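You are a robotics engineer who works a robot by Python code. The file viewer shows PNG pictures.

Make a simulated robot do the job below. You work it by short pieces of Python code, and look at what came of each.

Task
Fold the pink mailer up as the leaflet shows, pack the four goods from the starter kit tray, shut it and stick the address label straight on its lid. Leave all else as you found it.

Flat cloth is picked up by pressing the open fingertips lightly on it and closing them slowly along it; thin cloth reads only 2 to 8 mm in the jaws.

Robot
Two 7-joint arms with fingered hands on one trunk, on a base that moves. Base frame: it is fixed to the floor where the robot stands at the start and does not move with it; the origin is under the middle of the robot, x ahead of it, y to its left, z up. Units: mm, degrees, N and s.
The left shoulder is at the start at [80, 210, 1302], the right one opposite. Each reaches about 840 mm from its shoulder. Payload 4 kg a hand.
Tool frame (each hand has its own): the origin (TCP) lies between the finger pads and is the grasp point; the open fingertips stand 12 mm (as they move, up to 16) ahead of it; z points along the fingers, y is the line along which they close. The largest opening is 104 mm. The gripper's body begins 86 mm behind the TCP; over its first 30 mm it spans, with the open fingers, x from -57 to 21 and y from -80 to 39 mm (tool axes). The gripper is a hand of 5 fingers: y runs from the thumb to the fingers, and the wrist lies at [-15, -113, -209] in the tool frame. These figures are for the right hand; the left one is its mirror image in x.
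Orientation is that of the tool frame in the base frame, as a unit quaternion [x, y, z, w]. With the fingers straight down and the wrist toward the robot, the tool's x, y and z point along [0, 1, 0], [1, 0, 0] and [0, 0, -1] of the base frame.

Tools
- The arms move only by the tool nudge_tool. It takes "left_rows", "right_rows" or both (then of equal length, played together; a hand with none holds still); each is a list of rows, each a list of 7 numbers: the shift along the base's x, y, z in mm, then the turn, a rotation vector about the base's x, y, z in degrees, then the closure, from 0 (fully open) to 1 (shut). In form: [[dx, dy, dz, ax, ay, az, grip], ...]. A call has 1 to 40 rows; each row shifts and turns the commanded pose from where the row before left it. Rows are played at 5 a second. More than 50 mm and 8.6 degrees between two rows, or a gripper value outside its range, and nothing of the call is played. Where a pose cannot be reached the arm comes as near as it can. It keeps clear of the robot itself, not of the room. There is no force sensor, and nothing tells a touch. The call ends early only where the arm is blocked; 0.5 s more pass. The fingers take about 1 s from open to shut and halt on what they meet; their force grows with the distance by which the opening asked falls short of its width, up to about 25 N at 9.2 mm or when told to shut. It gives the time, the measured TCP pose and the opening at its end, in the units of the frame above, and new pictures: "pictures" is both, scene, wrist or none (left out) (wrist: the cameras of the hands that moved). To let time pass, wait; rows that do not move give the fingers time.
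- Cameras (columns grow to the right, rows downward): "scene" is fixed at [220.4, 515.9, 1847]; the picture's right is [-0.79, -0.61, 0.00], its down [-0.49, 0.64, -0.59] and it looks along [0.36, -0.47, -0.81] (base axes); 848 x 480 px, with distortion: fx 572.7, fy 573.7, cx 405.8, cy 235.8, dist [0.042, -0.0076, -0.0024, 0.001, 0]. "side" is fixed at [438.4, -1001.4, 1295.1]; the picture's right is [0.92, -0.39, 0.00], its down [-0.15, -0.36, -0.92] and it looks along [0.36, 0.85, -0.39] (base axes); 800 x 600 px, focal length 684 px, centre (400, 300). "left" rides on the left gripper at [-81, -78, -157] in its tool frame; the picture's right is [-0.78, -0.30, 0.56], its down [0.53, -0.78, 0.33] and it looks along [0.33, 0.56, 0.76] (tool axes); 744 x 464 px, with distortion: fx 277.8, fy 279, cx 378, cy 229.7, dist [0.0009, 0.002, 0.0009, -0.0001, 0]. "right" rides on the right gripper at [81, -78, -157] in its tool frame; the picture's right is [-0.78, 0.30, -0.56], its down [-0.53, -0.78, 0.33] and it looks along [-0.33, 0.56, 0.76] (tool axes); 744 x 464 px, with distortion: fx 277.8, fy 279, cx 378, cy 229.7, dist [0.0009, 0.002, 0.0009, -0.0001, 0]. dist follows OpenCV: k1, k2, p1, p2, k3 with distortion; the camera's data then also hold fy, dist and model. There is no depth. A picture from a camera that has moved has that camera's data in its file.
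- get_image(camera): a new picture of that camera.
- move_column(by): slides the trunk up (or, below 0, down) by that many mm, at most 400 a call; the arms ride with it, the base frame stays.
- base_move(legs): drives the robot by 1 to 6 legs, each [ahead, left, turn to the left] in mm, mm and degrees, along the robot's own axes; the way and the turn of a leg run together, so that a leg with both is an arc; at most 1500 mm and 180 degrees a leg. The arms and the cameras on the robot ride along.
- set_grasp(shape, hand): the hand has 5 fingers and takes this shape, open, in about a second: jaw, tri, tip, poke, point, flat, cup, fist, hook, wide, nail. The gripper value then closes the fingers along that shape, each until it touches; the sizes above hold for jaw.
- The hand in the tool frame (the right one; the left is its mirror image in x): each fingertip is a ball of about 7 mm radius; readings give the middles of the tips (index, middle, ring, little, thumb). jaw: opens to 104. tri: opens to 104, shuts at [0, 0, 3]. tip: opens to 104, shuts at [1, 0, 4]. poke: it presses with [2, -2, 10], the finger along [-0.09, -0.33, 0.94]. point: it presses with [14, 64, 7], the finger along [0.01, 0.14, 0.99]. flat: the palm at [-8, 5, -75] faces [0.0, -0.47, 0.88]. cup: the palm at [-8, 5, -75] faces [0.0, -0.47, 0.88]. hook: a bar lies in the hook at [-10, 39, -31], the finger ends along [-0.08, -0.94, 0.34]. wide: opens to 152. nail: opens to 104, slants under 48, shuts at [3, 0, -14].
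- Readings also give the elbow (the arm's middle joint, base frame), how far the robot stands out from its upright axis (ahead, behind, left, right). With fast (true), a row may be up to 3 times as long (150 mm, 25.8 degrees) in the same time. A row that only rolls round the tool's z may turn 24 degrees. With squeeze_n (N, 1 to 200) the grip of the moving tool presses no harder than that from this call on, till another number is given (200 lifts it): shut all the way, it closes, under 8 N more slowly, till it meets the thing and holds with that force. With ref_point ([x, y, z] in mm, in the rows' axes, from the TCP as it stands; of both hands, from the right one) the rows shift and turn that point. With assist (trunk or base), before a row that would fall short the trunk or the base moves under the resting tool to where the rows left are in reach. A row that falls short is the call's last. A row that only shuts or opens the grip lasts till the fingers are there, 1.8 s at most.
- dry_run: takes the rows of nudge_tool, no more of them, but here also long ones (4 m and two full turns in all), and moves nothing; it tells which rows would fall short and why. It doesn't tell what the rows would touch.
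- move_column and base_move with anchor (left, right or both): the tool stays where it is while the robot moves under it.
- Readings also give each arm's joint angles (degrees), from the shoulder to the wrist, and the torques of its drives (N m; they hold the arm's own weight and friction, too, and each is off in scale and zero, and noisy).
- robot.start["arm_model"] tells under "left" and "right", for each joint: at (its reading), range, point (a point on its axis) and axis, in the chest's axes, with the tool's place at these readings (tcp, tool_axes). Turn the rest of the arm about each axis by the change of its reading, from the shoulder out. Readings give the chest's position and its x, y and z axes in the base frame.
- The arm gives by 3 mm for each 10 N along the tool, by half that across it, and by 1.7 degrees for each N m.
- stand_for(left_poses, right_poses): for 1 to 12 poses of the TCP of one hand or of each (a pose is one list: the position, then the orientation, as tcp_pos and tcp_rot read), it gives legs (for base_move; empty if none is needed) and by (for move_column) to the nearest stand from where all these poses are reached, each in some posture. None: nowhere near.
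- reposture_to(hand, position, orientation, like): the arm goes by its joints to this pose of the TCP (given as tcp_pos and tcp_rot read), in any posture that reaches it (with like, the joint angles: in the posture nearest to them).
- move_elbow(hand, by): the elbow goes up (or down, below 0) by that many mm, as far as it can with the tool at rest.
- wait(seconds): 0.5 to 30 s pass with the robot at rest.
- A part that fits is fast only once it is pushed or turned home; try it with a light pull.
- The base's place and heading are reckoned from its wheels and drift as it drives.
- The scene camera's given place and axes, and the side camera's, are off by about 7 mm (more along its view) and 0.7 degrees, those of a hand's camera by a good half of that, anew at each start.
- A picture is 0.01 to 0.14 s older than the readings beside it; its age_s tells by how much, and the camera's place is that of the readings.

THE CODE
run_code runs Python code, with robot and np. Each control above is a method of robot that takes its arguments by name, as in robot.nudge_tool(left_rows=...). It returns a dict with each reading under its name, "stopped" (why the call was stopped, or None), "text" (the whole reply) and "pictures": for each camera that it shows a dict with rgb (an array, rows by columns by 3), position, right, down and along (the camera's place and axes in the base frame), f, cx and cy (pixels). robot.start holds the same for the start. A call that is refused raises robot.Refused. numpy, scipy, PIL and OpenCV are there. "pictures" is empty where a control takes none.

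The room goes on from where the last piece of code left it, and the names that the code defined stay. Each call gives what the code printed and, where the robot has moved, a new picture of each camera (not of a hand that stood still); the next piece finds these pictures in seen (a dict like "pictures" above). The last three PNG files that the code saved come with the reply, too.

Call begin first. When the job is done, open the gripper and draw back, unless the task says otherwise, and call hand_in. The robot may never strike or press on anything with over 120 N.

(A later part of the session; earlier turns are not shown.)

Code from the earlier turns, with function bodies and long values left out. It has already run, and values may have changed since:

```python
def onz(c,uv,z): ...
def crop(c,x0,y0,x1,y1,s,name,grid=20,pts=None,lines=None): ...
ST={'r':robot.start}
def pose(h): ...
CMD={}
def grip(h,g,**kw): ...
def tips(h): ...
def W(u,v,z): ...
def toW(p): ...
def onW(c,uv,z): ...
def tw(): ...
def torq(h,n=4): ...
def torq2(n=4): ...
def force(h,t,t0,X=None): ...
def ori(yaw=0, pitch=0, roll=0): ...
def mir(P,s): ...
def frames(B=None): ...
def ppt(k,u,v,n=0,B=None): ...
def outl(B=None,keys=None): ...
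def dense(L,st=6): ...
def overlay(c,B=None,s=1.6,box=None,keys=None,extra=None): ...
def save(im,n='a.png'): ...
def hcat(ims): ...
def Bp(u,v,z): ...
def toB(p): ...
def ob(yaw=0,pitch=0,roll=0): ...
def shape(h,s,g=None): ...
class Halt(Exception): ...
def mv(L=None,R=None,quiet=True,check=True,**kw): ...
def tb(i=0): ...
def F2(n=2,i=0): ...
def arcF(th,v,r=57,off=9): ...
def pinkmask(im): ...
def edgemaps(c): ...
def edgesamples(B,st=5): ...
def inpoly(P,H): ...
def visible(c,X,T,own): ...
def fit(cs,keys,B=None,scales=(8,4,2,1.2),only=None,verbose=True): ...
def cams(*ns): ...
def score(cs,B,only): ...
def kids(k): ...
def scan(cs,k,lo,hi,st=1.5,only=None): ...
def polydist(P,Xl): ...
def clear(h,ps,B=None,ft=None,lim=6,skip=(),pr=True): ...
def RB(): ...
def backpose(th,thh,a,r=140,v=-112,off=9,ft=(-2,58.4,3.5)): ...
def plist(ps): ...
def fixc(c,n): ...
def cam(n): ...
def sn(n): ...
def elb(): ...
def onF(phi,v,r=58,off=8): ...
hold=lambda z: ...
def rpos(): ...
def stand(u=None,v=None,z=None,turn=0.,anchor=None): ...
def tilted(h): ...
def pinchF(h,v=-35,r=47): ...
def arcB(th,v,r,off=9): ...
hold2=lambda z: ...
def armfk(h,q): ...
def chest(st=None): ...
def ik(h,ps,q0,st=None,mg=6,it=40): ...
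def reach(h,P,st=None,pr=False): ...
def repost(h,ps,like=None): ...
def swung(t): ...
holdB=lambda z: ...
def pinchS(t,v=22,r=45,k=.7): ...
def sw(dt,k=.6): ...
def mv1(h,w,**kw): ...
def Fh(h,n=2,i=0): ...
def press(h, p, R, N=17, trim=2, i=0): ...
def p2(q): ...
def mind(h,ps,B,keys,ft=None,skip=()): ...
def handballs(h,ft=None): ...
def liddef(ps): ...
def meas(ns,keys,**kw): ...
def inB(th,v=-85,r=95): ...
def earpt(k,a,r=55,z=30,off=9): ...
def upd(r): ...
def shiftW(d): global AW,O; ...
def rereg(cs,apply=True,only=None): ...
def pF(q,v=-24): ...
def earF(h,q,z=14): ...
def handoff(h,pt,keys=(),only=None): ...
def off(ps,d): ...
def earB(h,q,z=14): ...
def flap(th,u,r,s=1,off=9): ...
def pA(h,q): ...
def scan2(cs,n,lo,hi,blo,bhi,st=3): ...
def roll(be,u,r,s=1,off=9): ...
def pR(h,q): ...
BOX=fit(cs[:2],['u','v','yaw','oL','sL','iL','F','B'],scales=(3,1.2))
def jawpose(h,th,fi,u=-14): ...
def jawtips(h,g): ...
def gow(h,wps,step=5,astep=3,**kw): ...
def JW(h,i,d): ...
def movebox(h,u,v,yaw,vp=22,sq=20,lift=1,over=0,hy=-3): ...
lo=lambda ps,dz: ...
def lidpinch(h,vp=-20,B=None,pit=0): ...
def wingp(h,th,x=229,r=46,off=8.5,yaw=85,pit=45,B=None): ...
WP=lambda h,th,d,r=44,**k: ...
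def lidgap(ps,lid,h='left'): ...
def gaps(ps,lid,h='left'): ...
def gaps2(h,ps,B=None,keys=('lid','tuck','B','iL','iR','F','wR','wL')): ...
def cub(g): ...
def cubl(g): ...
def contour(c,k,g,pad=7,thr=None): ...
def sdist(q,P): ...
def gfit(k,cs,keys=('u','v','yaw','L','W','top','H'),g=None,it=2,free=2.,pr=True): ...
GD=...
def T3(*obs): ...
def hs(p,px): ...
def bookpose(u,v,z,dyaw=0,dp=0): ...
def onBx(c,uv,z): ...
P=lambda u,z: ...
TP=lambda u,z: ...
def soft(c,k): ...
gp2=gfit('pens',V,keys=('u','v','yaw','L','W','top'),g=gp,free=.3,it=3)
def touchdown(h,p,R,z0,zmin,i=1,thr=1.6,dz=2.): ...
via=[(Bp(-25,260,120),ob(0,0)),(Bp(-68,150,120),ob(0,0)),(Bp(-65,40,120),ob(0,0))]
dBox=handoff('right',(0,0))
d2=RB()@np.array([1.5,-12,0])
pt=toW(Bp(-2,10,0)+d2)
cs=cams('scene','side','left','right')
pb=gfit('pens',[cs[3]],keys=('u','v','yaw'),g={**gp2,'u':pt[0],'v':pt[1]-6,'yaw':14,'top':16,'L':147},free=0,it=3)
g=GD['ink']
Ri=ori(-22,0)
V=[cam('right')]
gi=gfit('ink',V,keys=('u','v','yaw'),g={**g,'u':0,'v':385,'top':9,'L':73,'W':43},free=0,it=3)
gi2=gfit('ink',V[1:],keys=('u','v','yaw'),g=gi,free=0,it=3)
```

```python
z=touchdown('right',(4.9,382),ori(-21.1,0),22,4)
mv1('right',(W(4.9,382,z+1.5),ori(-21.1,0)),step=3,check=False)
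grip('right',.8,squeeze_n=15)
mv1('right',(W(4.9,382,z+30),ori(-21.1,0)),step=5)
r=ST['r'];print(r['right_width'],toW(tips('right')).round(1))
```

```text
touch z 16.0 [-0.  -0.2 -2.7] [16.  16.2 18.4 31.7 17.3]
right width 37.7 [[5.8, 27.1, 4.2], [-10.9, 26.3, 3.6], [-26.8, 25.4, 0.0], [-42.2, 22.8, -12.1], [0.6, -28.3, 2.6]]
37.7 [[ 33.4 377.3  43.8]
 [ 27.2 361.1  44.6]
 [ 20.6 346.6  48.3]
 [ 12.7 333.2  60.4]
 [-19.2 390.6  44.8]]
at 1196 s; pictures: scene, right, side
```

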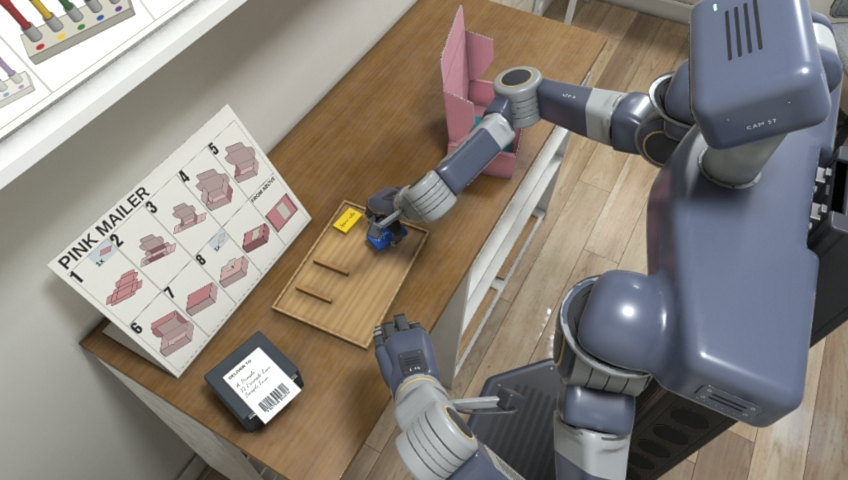

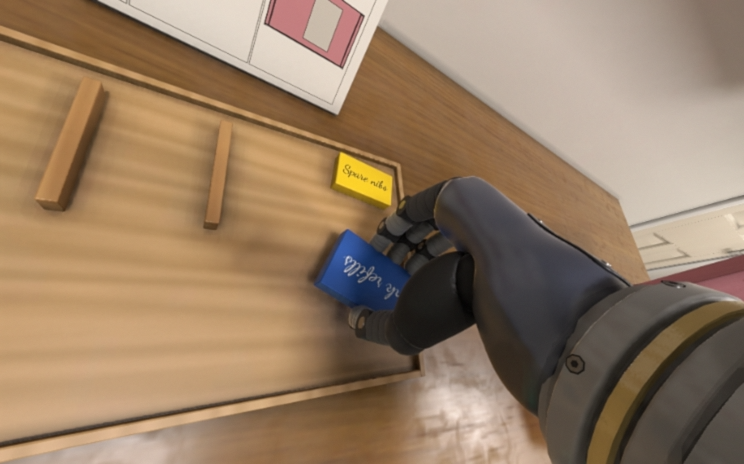

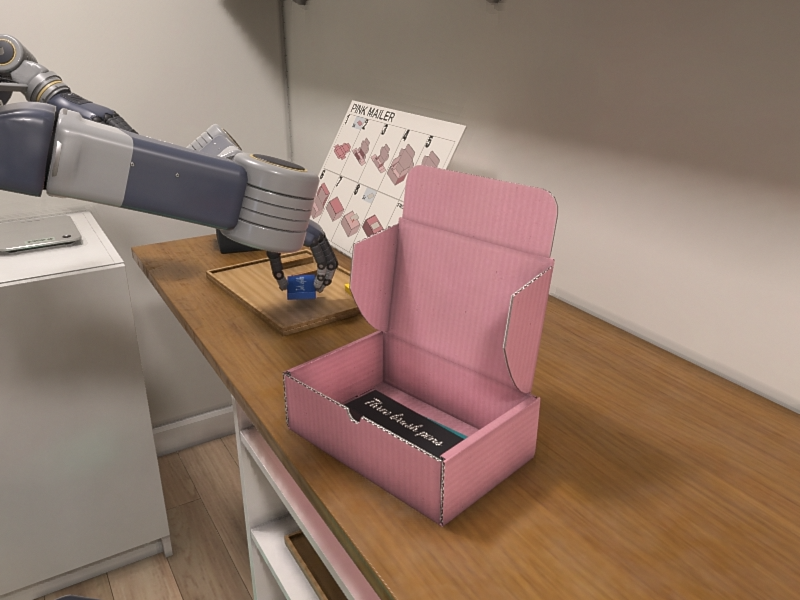

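```python
print(GD)
cs=cams('side','right') if 0 else None
```

```text
{'book': {'u': 75, 'v': 526.5, 'yaw': 4.3, 'L': 142, 'W': 100, 'top': 25, 'H': 5.5}, 'pens': {'u': -29, 'v': 511.5, 'yaw': 4.2, 'L': 143, 'W': 46.5, 'top': 19.3, 'H': 11}, 'ink': {'u': -1.3956758582089246, 'v': 382.0293426421026, 'yaw': -21.879977879200776, 'L': 71.2941431761447, 'W': 42.14807997531564, 'top': 18.5, 'H': 10.5}, 'nibs': {'u': 104.76804052472242, 'v': 372.6705628624711, 'yaw': -5.083511768884094, 'L': 56, 'W': 33, 'top': 18.5, 'H': 10}}
at 1196 s; pictures: none, as the robot has not moved
```

```python
cS,cR,cC=cams('side','right','scene')
crop(cS,240,220,380,340,6,'a.png');crop(cR,280,160,480,380,4,'b.png')
g=gfit('ink',[cR],('u','v','yaw','top'),g={**GD['ink'],'u':5,'v':381,'top':45},free=0,it=3)
```

```text
ink {'u': 10.2, 'v': 379.0, 'yaw': -23.5, 'top': 38.9} res 0.32
at 1198 s; pictures: a.png, b.png
```

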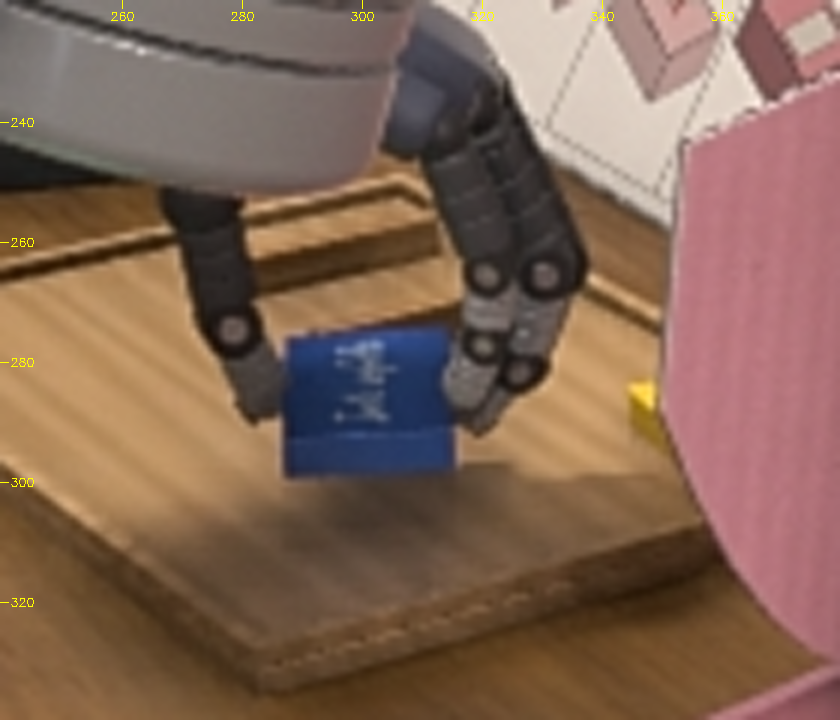

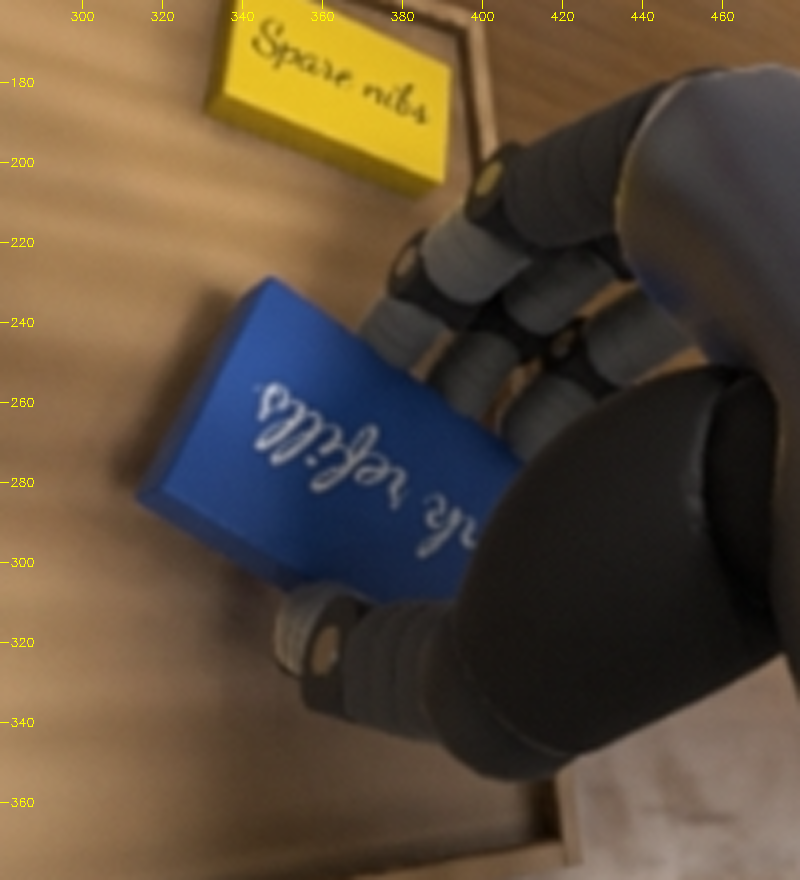

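```python
print([(toB(p[0]).round(0)) for p in via])
mv1('right',(W(4.9,382,120),ori(-21.1,0)),step=10)
mv1('right',via,step=15)
tg=Bp(0,40,0)+RB()@np.array([1.5,-12,0]) 
print(RB())
for z in (120,90,60,38,28):
    print(z,clear('right',(tg+[0,0,z],ob(0,0)),BOX))
print(ST['r']['right_width'])
```

```text
[array([-25., 260., 120.]), array([-68., 150., 120.]), array([-65.,  40., 120.])]
[[ 0.9 -0.4  0. ]
 [ 0.4  0.9  0. ]
 [ 0.   0.   1. ]]
right clear
120 
right clear
90 
right clear
60 
right clear
38 
right clear
28 
37.6
at 1210 s; pictures: scene, right, side
```

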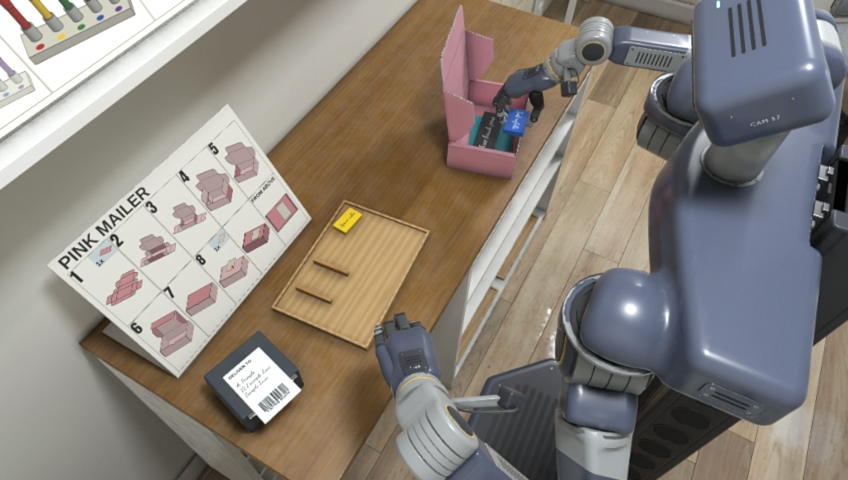

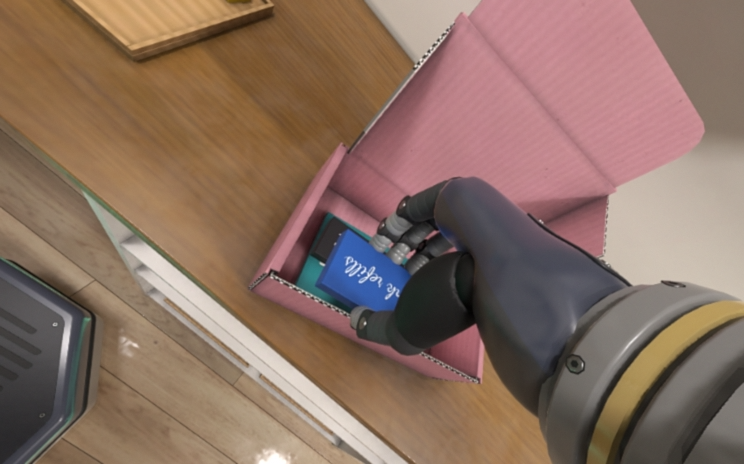

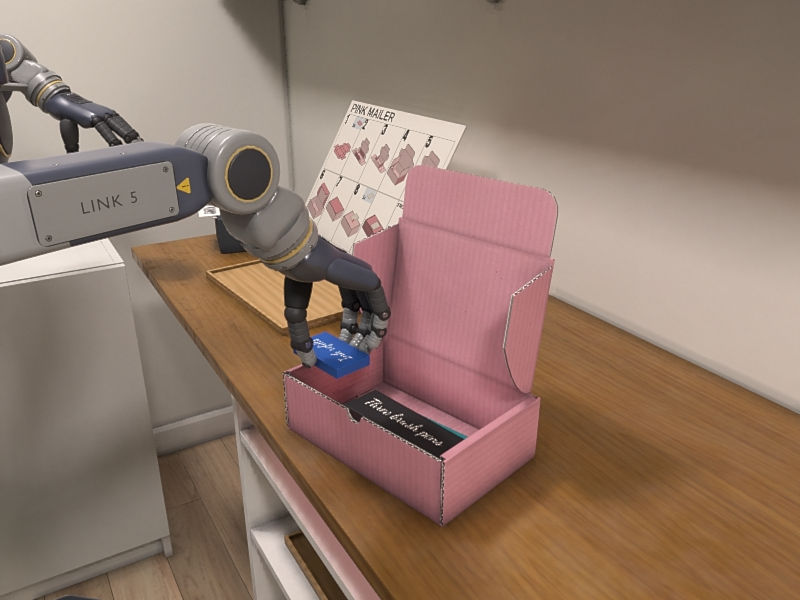

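```python
mv1('right',[(tg+[0,0,120],ob(0,0)),(tg+[0,0,45],ob(0,0))],step=10)
cS,cR,cC=cams('side','right','scene')
g=gfit('ink',[cR],('u','v','yaw'),g={**GD['ink'],'u':toW(tg)[0],'v':toW(tg)[1],'top':40,'yaw':14},free=0,it=3)
print(toW(tg))
crop(cS,270,300,550,520,3,'a.png');crop(cR,200,120,520,420,3,'b.png');crop(cC,440,60,560,190,6,'c.png')
```

```text
ink {'u': -49.3, 'v': 25.4, 'yaw': 11.4} res 0.65 
[-53.2  24.6   0. ]
at 1215 s; pictures: scene, right, side, a.png, b.png, c.png
```

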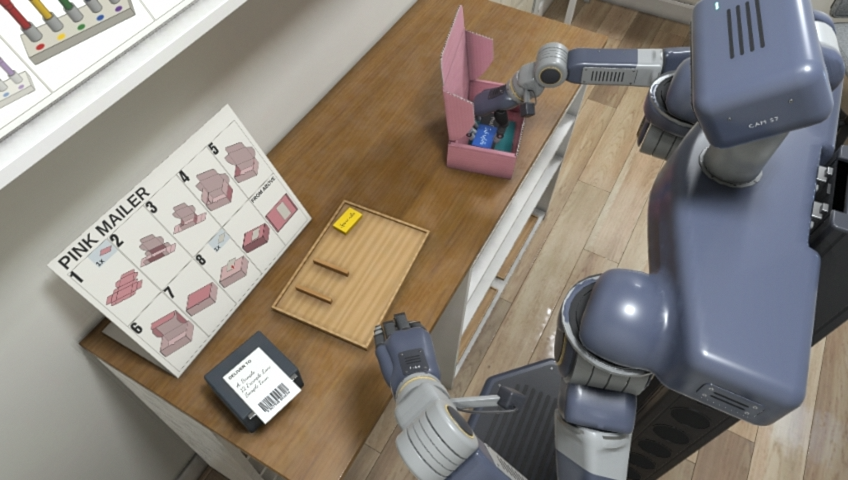

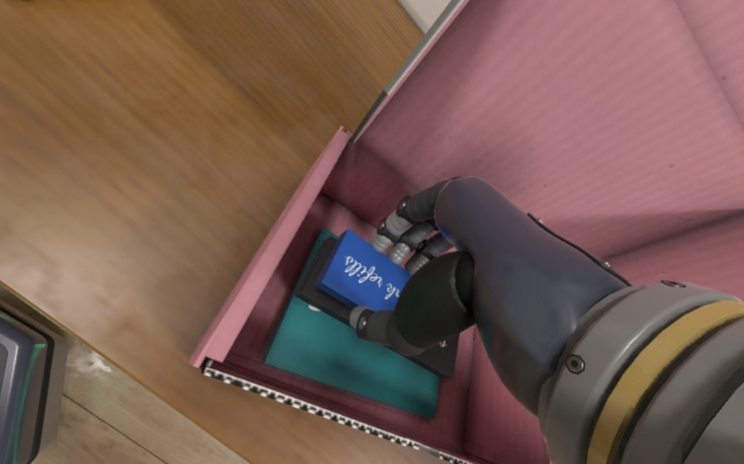

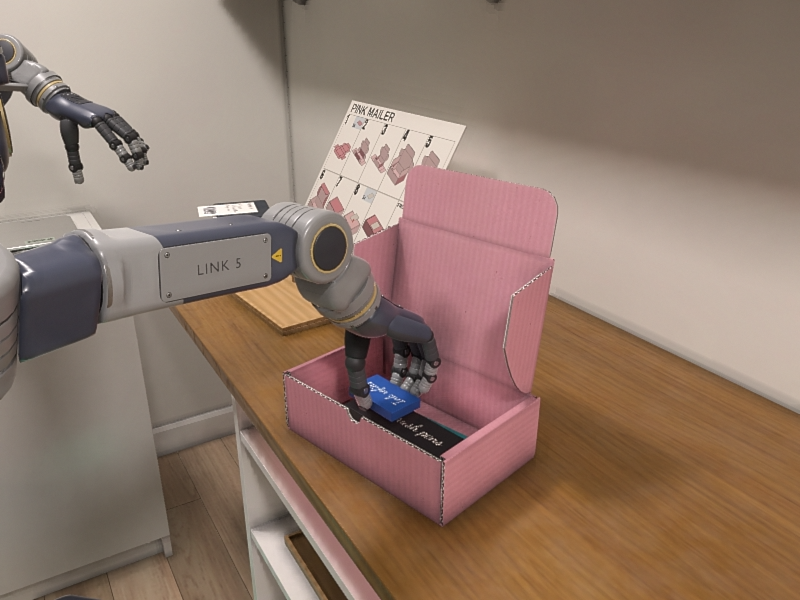

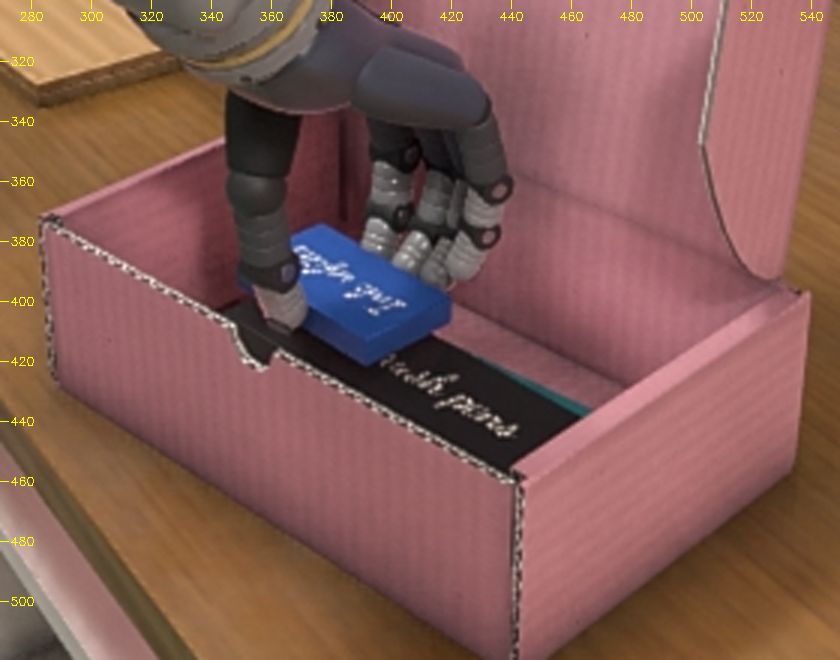

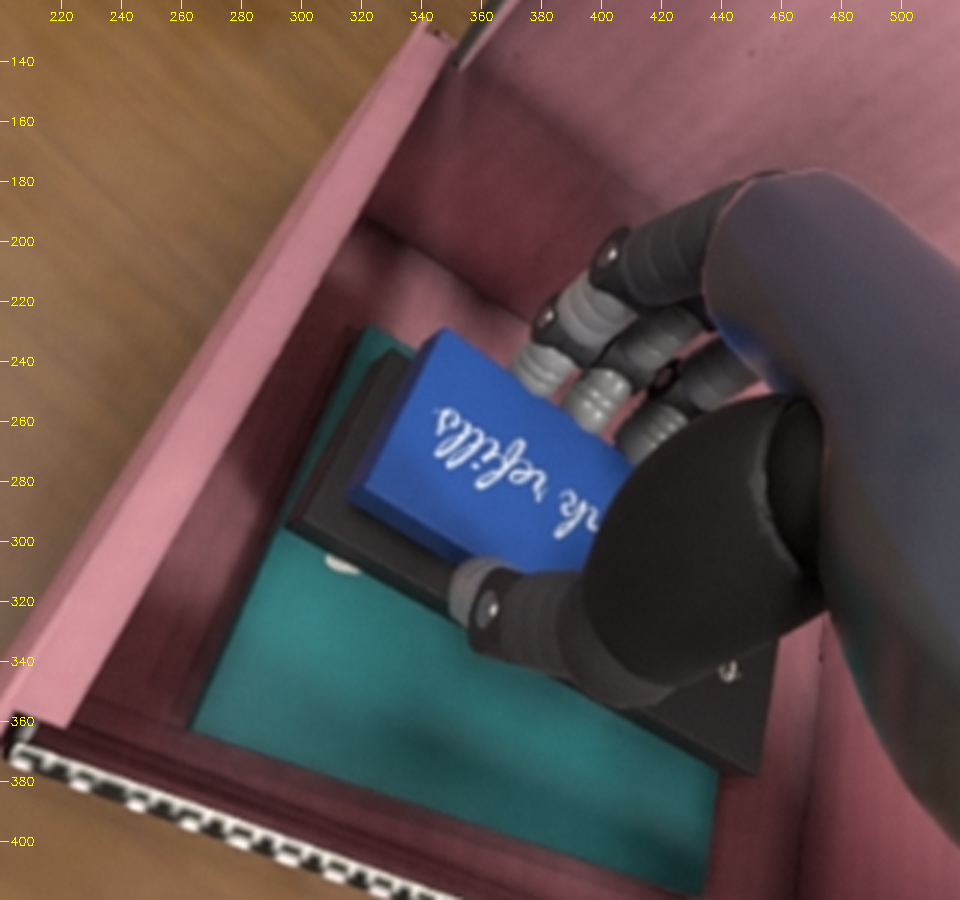

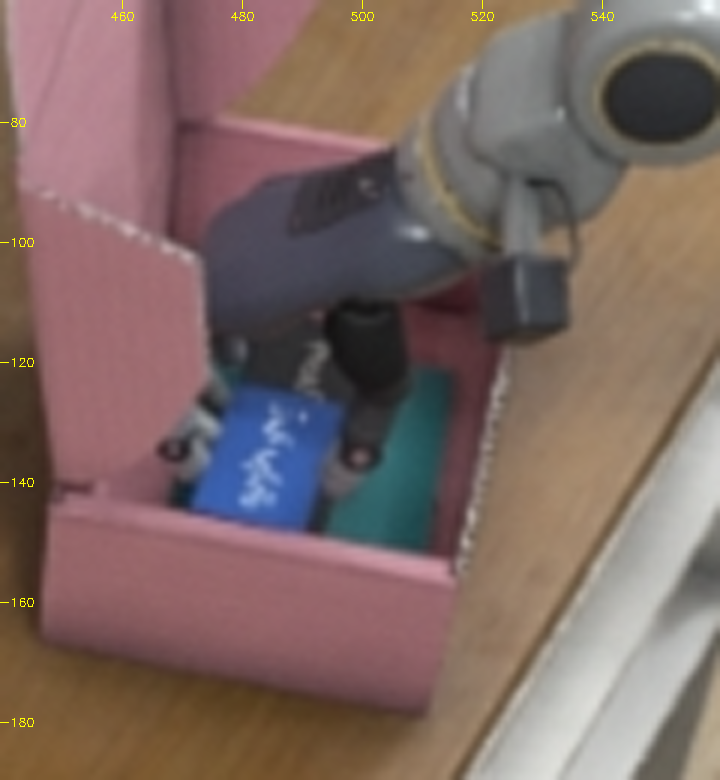

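```python
for uv in [(301,292),(334,237),(451,378)]:
    print(toB(onz(cR,uv,W(0,0,19-4)[2])).round(1), toB(onz(cR,uv,W(0,0,19)[2])).round(1))
print('ink')
for uv in [(321,283),(348,229)]:
    print(toB(onz(cR,uv,W(0,0,43-4)[2])).round(1),toB(onz(cR,uv,W(0,0,43)[2])).round(1))
print(toB(tips('right')).round(1))
```

```text
[-16.8  67.5  15. ] [-17.9  68.5  19. ]
[31.2 63.4 15. ] [29.  64.4 19. ]
[-22.4 -75.7  15. ] [-23.4 -71.6  19. ]
ink
[-13.6  64.6  39. ] [-15.1  65.8  43. ]
[28.9 63.1 39. ] [26.4 64.2 43. ]
[[ 29.7  31.6  41.9]
 [ 29.4  15.4  42.6]
 [ 28.7  -1.6  45.4]
 [ 26.  -16.   58.1]
 [-24.9  26.4  43. ]]
at 1215 s; pictures: none, as the robot has not moved
```

```python
tg2=tg+RB()@np.array([-2,-1,0]);p=toW(tg2)
z=touchdown('right',p[:2],ob(0,0),40,26,dz=1.5)
```

```text
touch z 34.0 [ 0.2  0.4 -3.1] [31.6 32.4 36.1 48.  32.6]
at 1226 s; pictures: scene, right, side
```

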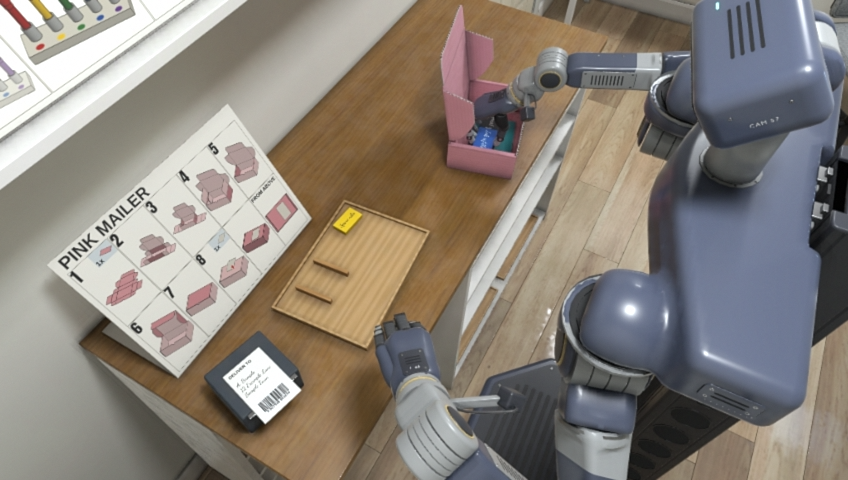

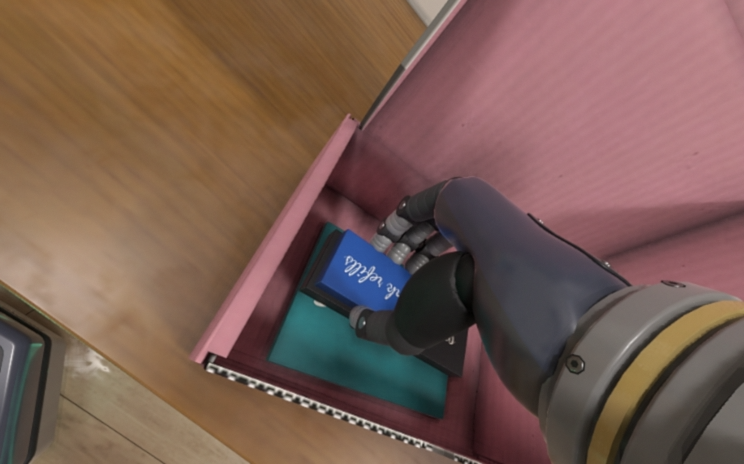

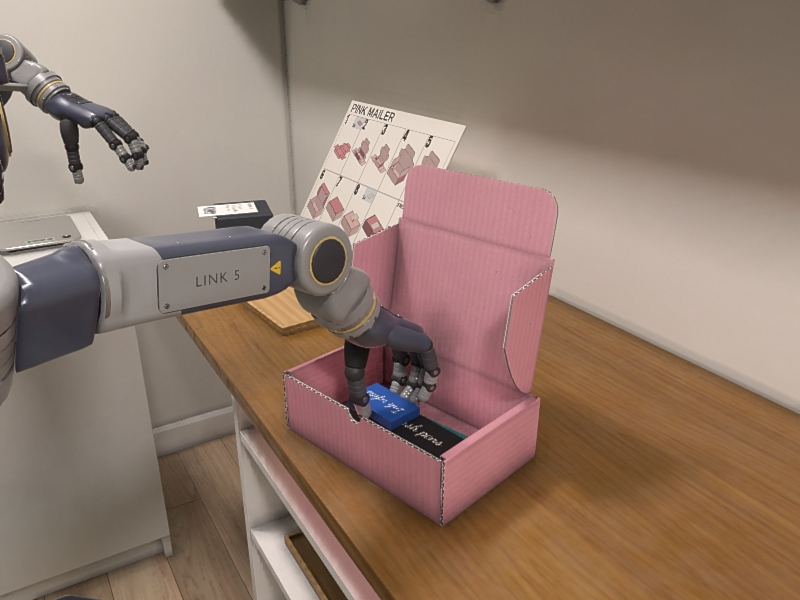

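```python
grip('right',.45)
mv1('right',[(tg2+[0,0,60],ob(0,0))],step=6)
mv1('right',[(tg2+[0,0,120],ob(0,0))]+via[::-1],step=20)
mv1('right',[(W(100,372,120),ori(-5,0)),(W(105,372,60),ori(-5,0))],step=20)
grip('right',.52)
cS,cR,cC=cams('side','right','scene')
gn=gfit('nibs',[cR],('u','v','yaw','top'),free=0,it=3)
gn2=gfit('nibs',[cR],('u','v','yaw','L','W'),g={**gn,'top':15},free=0,it=3)
crop(cR,250,120,480,340,4,'b.png',lines=cubl(gn2))
print(toW(tips('right')).round(1))
```

```text
right width 56.7 [[6.1, 35.7, 3.7], [-12.1, 34.7, 4.3], [-26.6, 35.6, 0.1], [-42.2, 38.3, -11.9], [0.1, -36.7, 3.1]]
right width 49.4 [[6.5, 32.4, 3.7], [-11.1, 32.9, 3.4], [-26.7, 32.5, -0.7], [-43.1, 34.9, -11.7], [0.5, -32.5, 3.1]]
nibs {'u': 109.9, 'v': 378.5, 'yaw': -4.6, 'top': 24.2} res 0.28 
nibs {'u': 113.2, 'v': 374.4, 'yaw': -4.1, 'L': 59.2, 'W': 34.3} res 0.32 
[[141.  375.6  57.5]
 [139.9 358.   57.8]
 [138.1 342.5  61.9]
 [139.1 326.   72.9]
 [ 75.8 375.4  58.3]]
at 1241 s; pictures: scene, right, side, b.png
```

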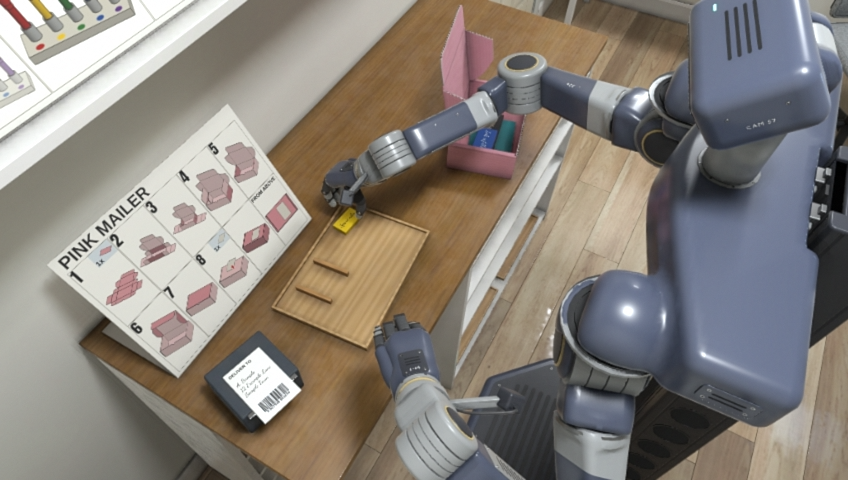

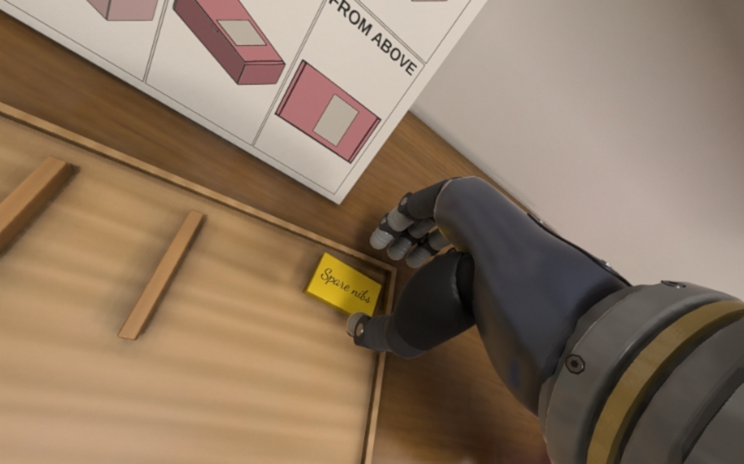

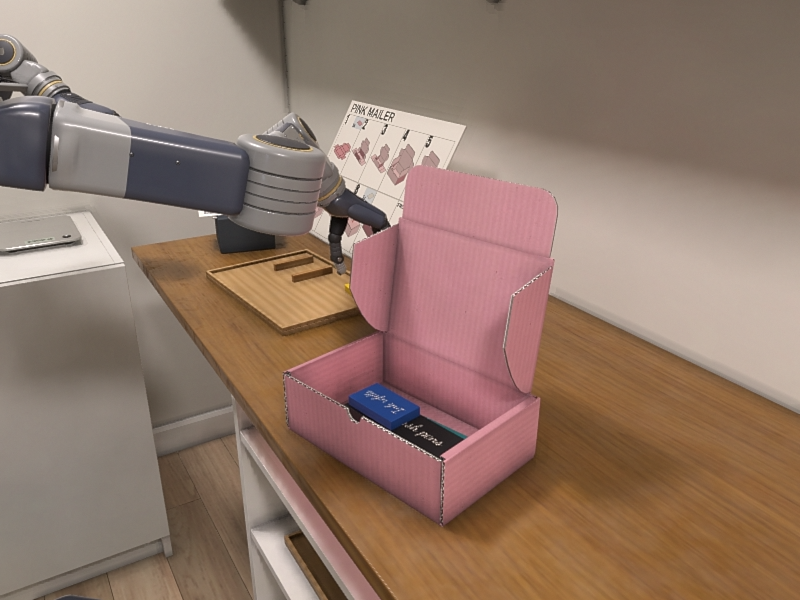

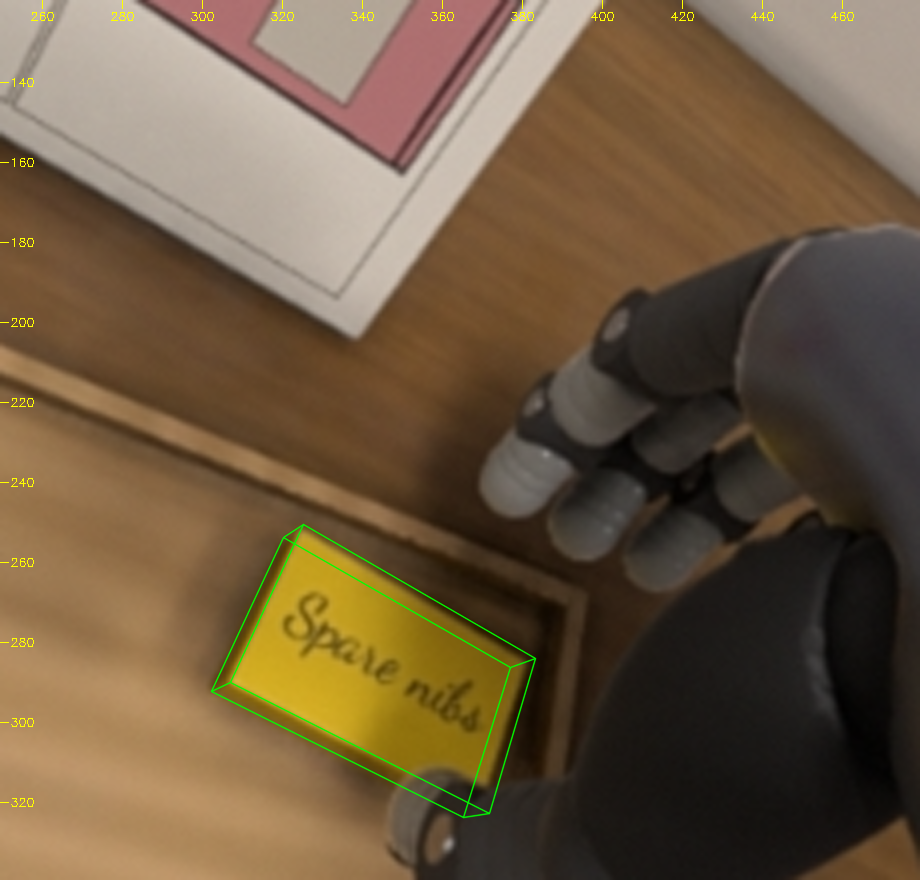

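```python
for z in (15,20):
    print(z,'rim in',[onW(cR,uv,z).round(1) for uv in [(300,237),(350,256),(389,271)]],'rim out',[onW(cR,uv,z).round(1) for uv in [(300,231),(396,268)]],'right rim in',[onW(cR,uv,z).round(1) for uv in [(389,280),(386,312)]])
    print('nibs',[onW(cR,uv,z).round(1) for uv in [(325.5,251.5),(383,284.5),(307,290),(372,316)]])
elb()
print(toB(ST['r']['right_elbow']))
```

```text
15 rim in [array([133.3, 425.1,  15. ]), array([137.9, 381.2,  15. ]), array([142., 341.,  15.])] rim out [array([137.8, 426.9,  15. ]), array([147.9, 334.4,  15. ])] right rim in [array([134.1, 339. ,  15. ]), array([106.7, 335.2,  15. ])]
nibs [array([131.8, 402.3,  15. ]), array([127.8, 344. ,  15. ]), array([ 98.2, 405.3,  15. ]), array([ 99.1, 347.4,  15. ])]
20 rim in [array([130.9, 426. ,  20. ]), array([135.4, 383.2,  20. ]), array([139.4, 344.1,  20. ])] rim out [array([135.3, 427.8,  20. ]), array([145.2, 337.6,  20. ])] right rim in [array([131.7, 342.1,  20. ]), array([105. , 338.4,  20. ])]
nibs [array([129.5, 403.8,  20. ]), array([125.6, 346.9,  20. ]), array([ 96.7, 406.7,  20. ]), array([ 97.6, 350.3,  20. ])]
elbows W [-525.   794.7  156.3] [-137.4   92.5  282.2] q [106.  50. -58. 125. 106. -95. -35.] [ 13.  76. -89.  71.  42. -73.  72.]
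[-63.7 114.3 282.2]
at 1241 s; pictures: none, as the robot has not moved
```

```python
grip('right',.93)
z=touchdown('right',(112,378),ori(-4.5,0),34,18,dz=1.5)
cR=cam('right');crop(cR,250,160,480,380,4,'b.png')
```

```text
right width 6.8 [[6.4, 11.1, 4.1], [-10.3, 11.2, 4.4], [-27.0, 10.6, 0.5], [-43.2, 13.3, -12.0], [-0.1, -12.2, 2.6]]
touch z 29.5 [-0.7 -0.4 -1.8] [27.9 27.6 31.5 43.9 29.6]
at 1252 s; pictures: scene, right, side, b.png
```

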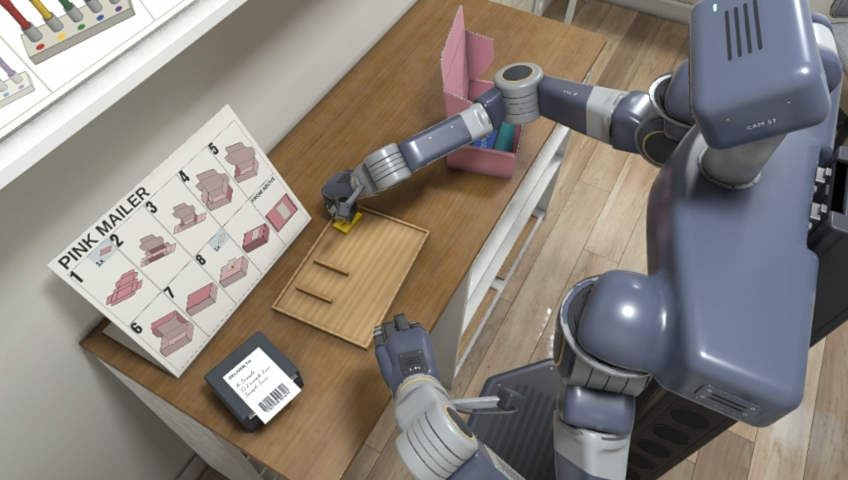

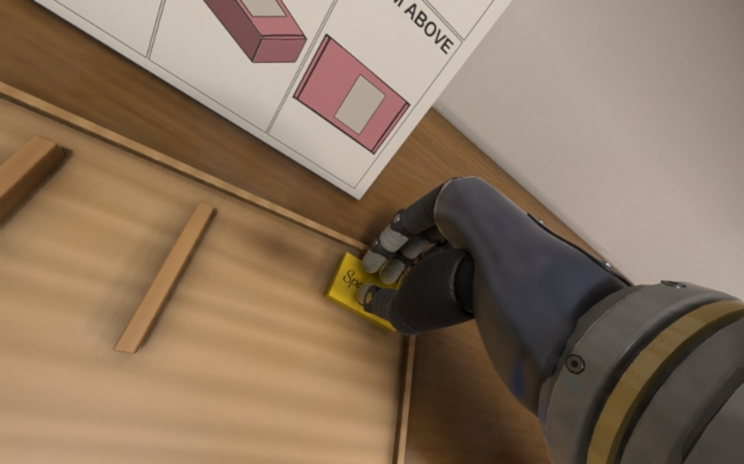

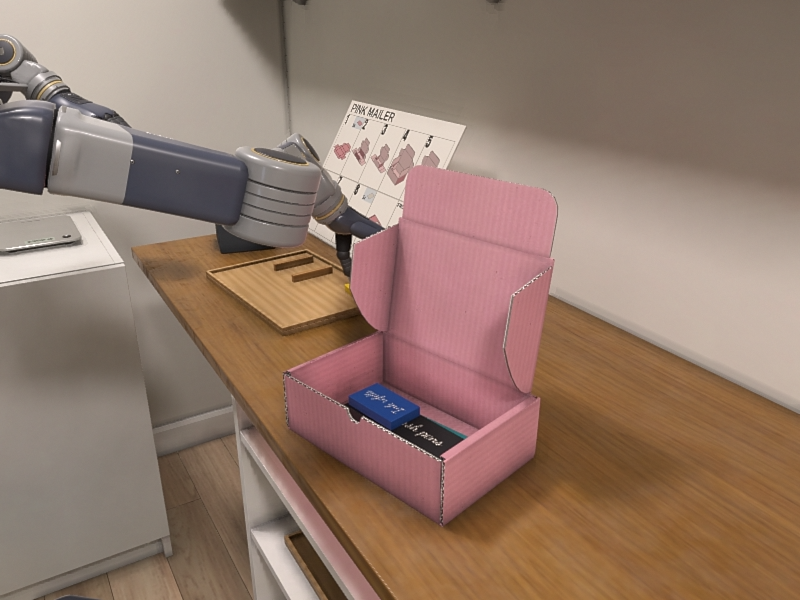

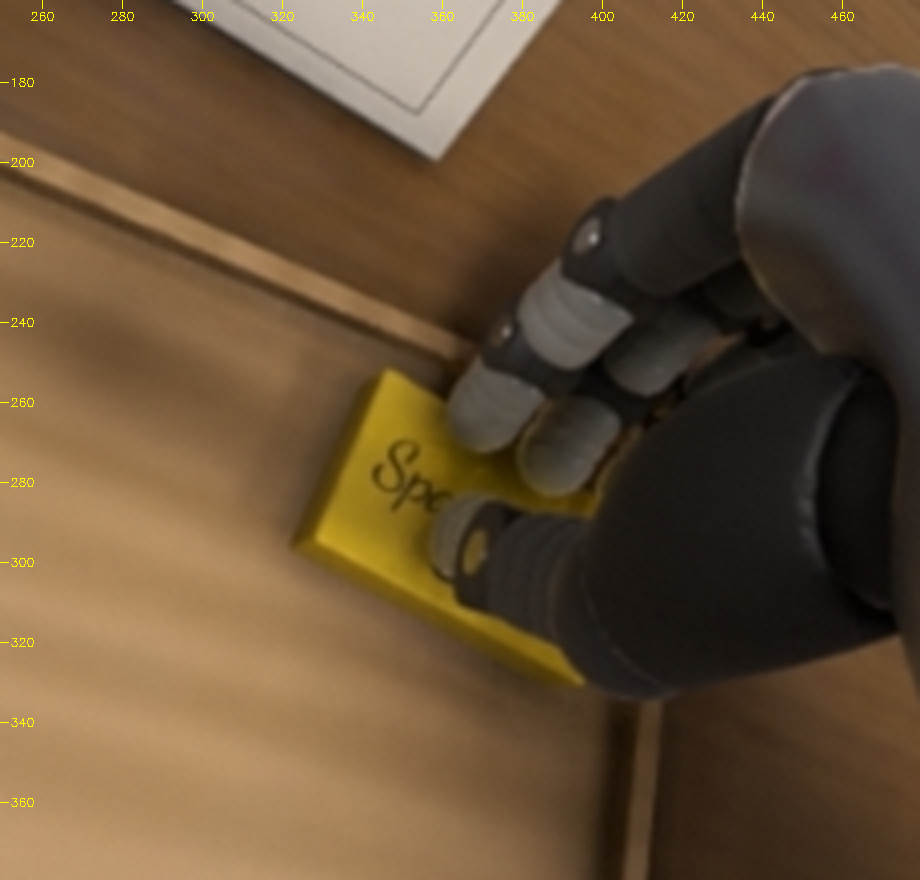

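```python
mv1('right',(W(112,378,28.7),ori(-4.5,0)),step=3,check=False)
mv1('right',(W(80,388,28.7),ori(-4.5,0)),step=4)
mv1('right',(W(80,388,50),ori(-4.5,0)),step=8)
grip('right',.52)
cR=cam('right')
gn=gfit('nibs',[cR],('u','v','yaw'),g={**GD['nibs'],'u':82,'v':387,'top':21,'L':57,'W':33.5,'H':11},free=0,it=3)
crop(cR,250,160,480,380,4,'b.png',lines=cubl(gn));print(toW(tips('right')).round(1))
```

```text
right width 47.9 [[6.0, 32.2, 3.5], [-11.5, 31.9, 4.4], [-26.7, 33.6, -0.5], [-42.8, 33.9, -11.8], [0.1, -32.7, 2.6]]
nibs {'u': 107.3, 'v': 377.9, 'yaw': -4.8} res 0.29 
[[114.8 389.9  48.4]
 [113.1 372.5  47.5]
 [113.6 357.2  52.4]
 [112.6 341.1  63.7]
 [ 49.7 389.3  49.7]]
at 1259 s; pictures: scene, right, side, b.png
```

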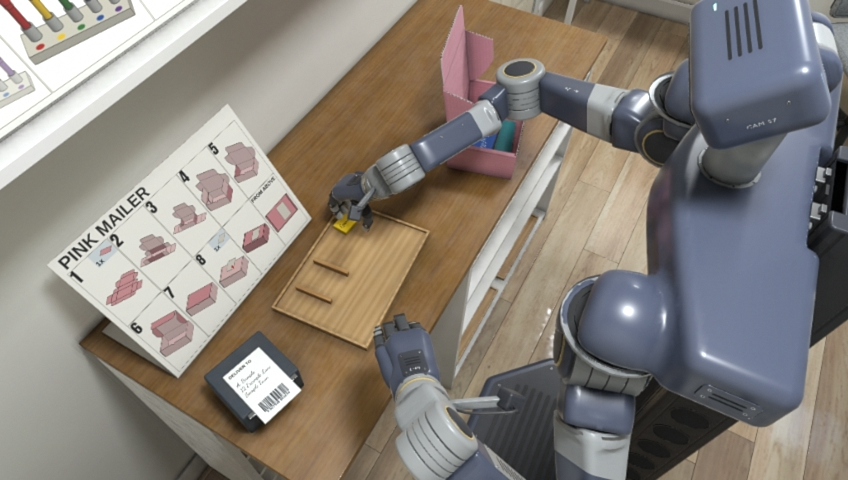

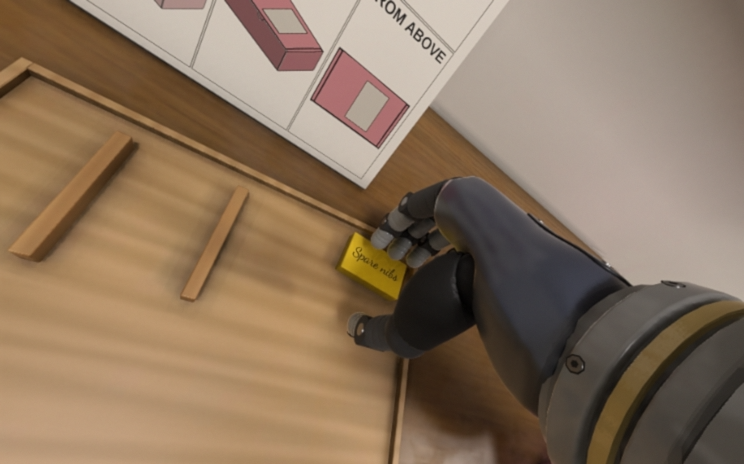

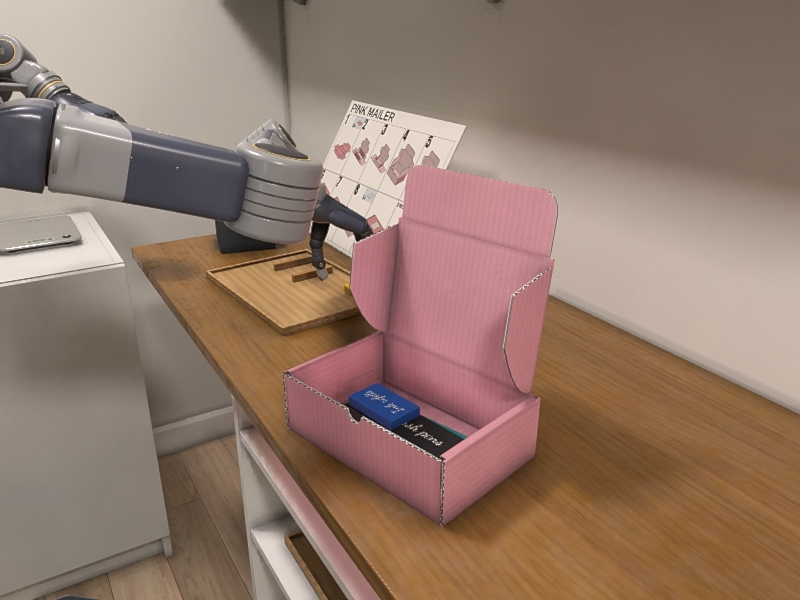

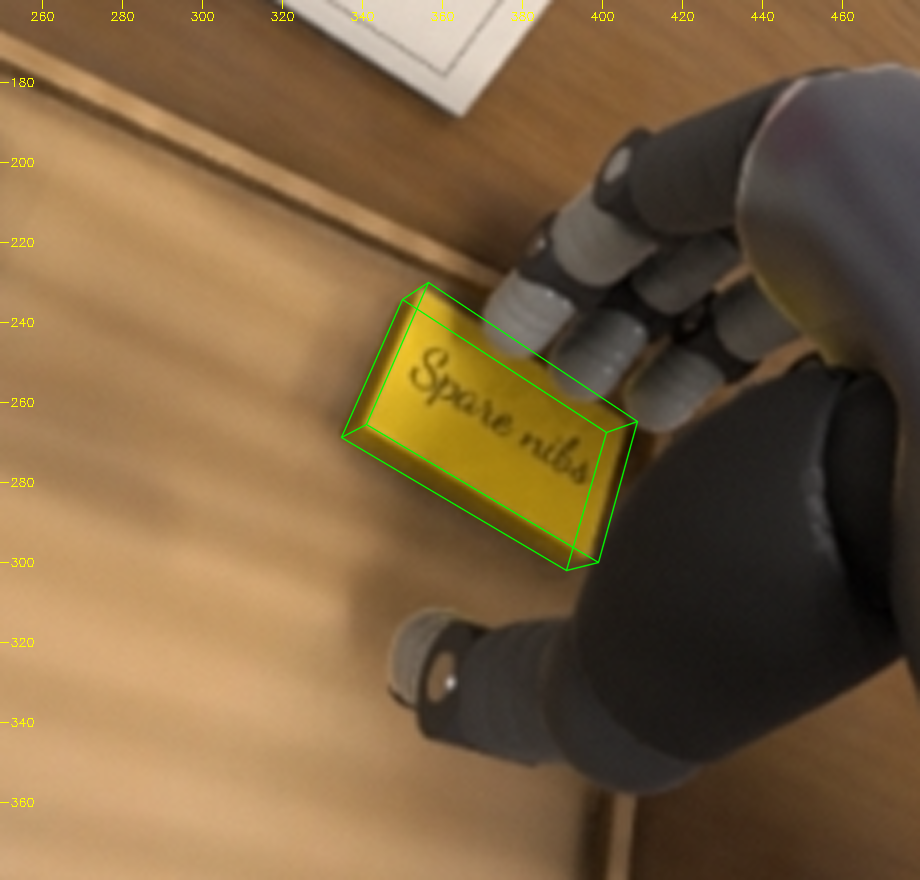

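```python
grip('right',.93)
mv1('right',(W(104,379,45),ori(-4.5,0)),step=8)
z=touchdown('right',(104,379),ori(-4.5,0),33,20,dz=1.5,thr=4.)
mv1('right',(W(92,383,z),ori(-4.5,0)),step=4);print(Fh('right',2,1))
cR=cam('right');crop(cR,250,160,480,380,4,'b.png')
```

```text
right width 6.2 [[5.7, 11.3, 4.3], [-10.9, 10.2, 5.0], [-26.9, 10.9, 0.3], [-42.6, 13.1, -12.4], [-0.1, -10.5, 2.4]]
touch z 25.5 [-0.5 -0.  -7.2] [28.4 28.7 31.7 44.4 28.8]
[-1.  -0.  -6.5]
at 1277 s; pictures: scene, right, side, b.png
```

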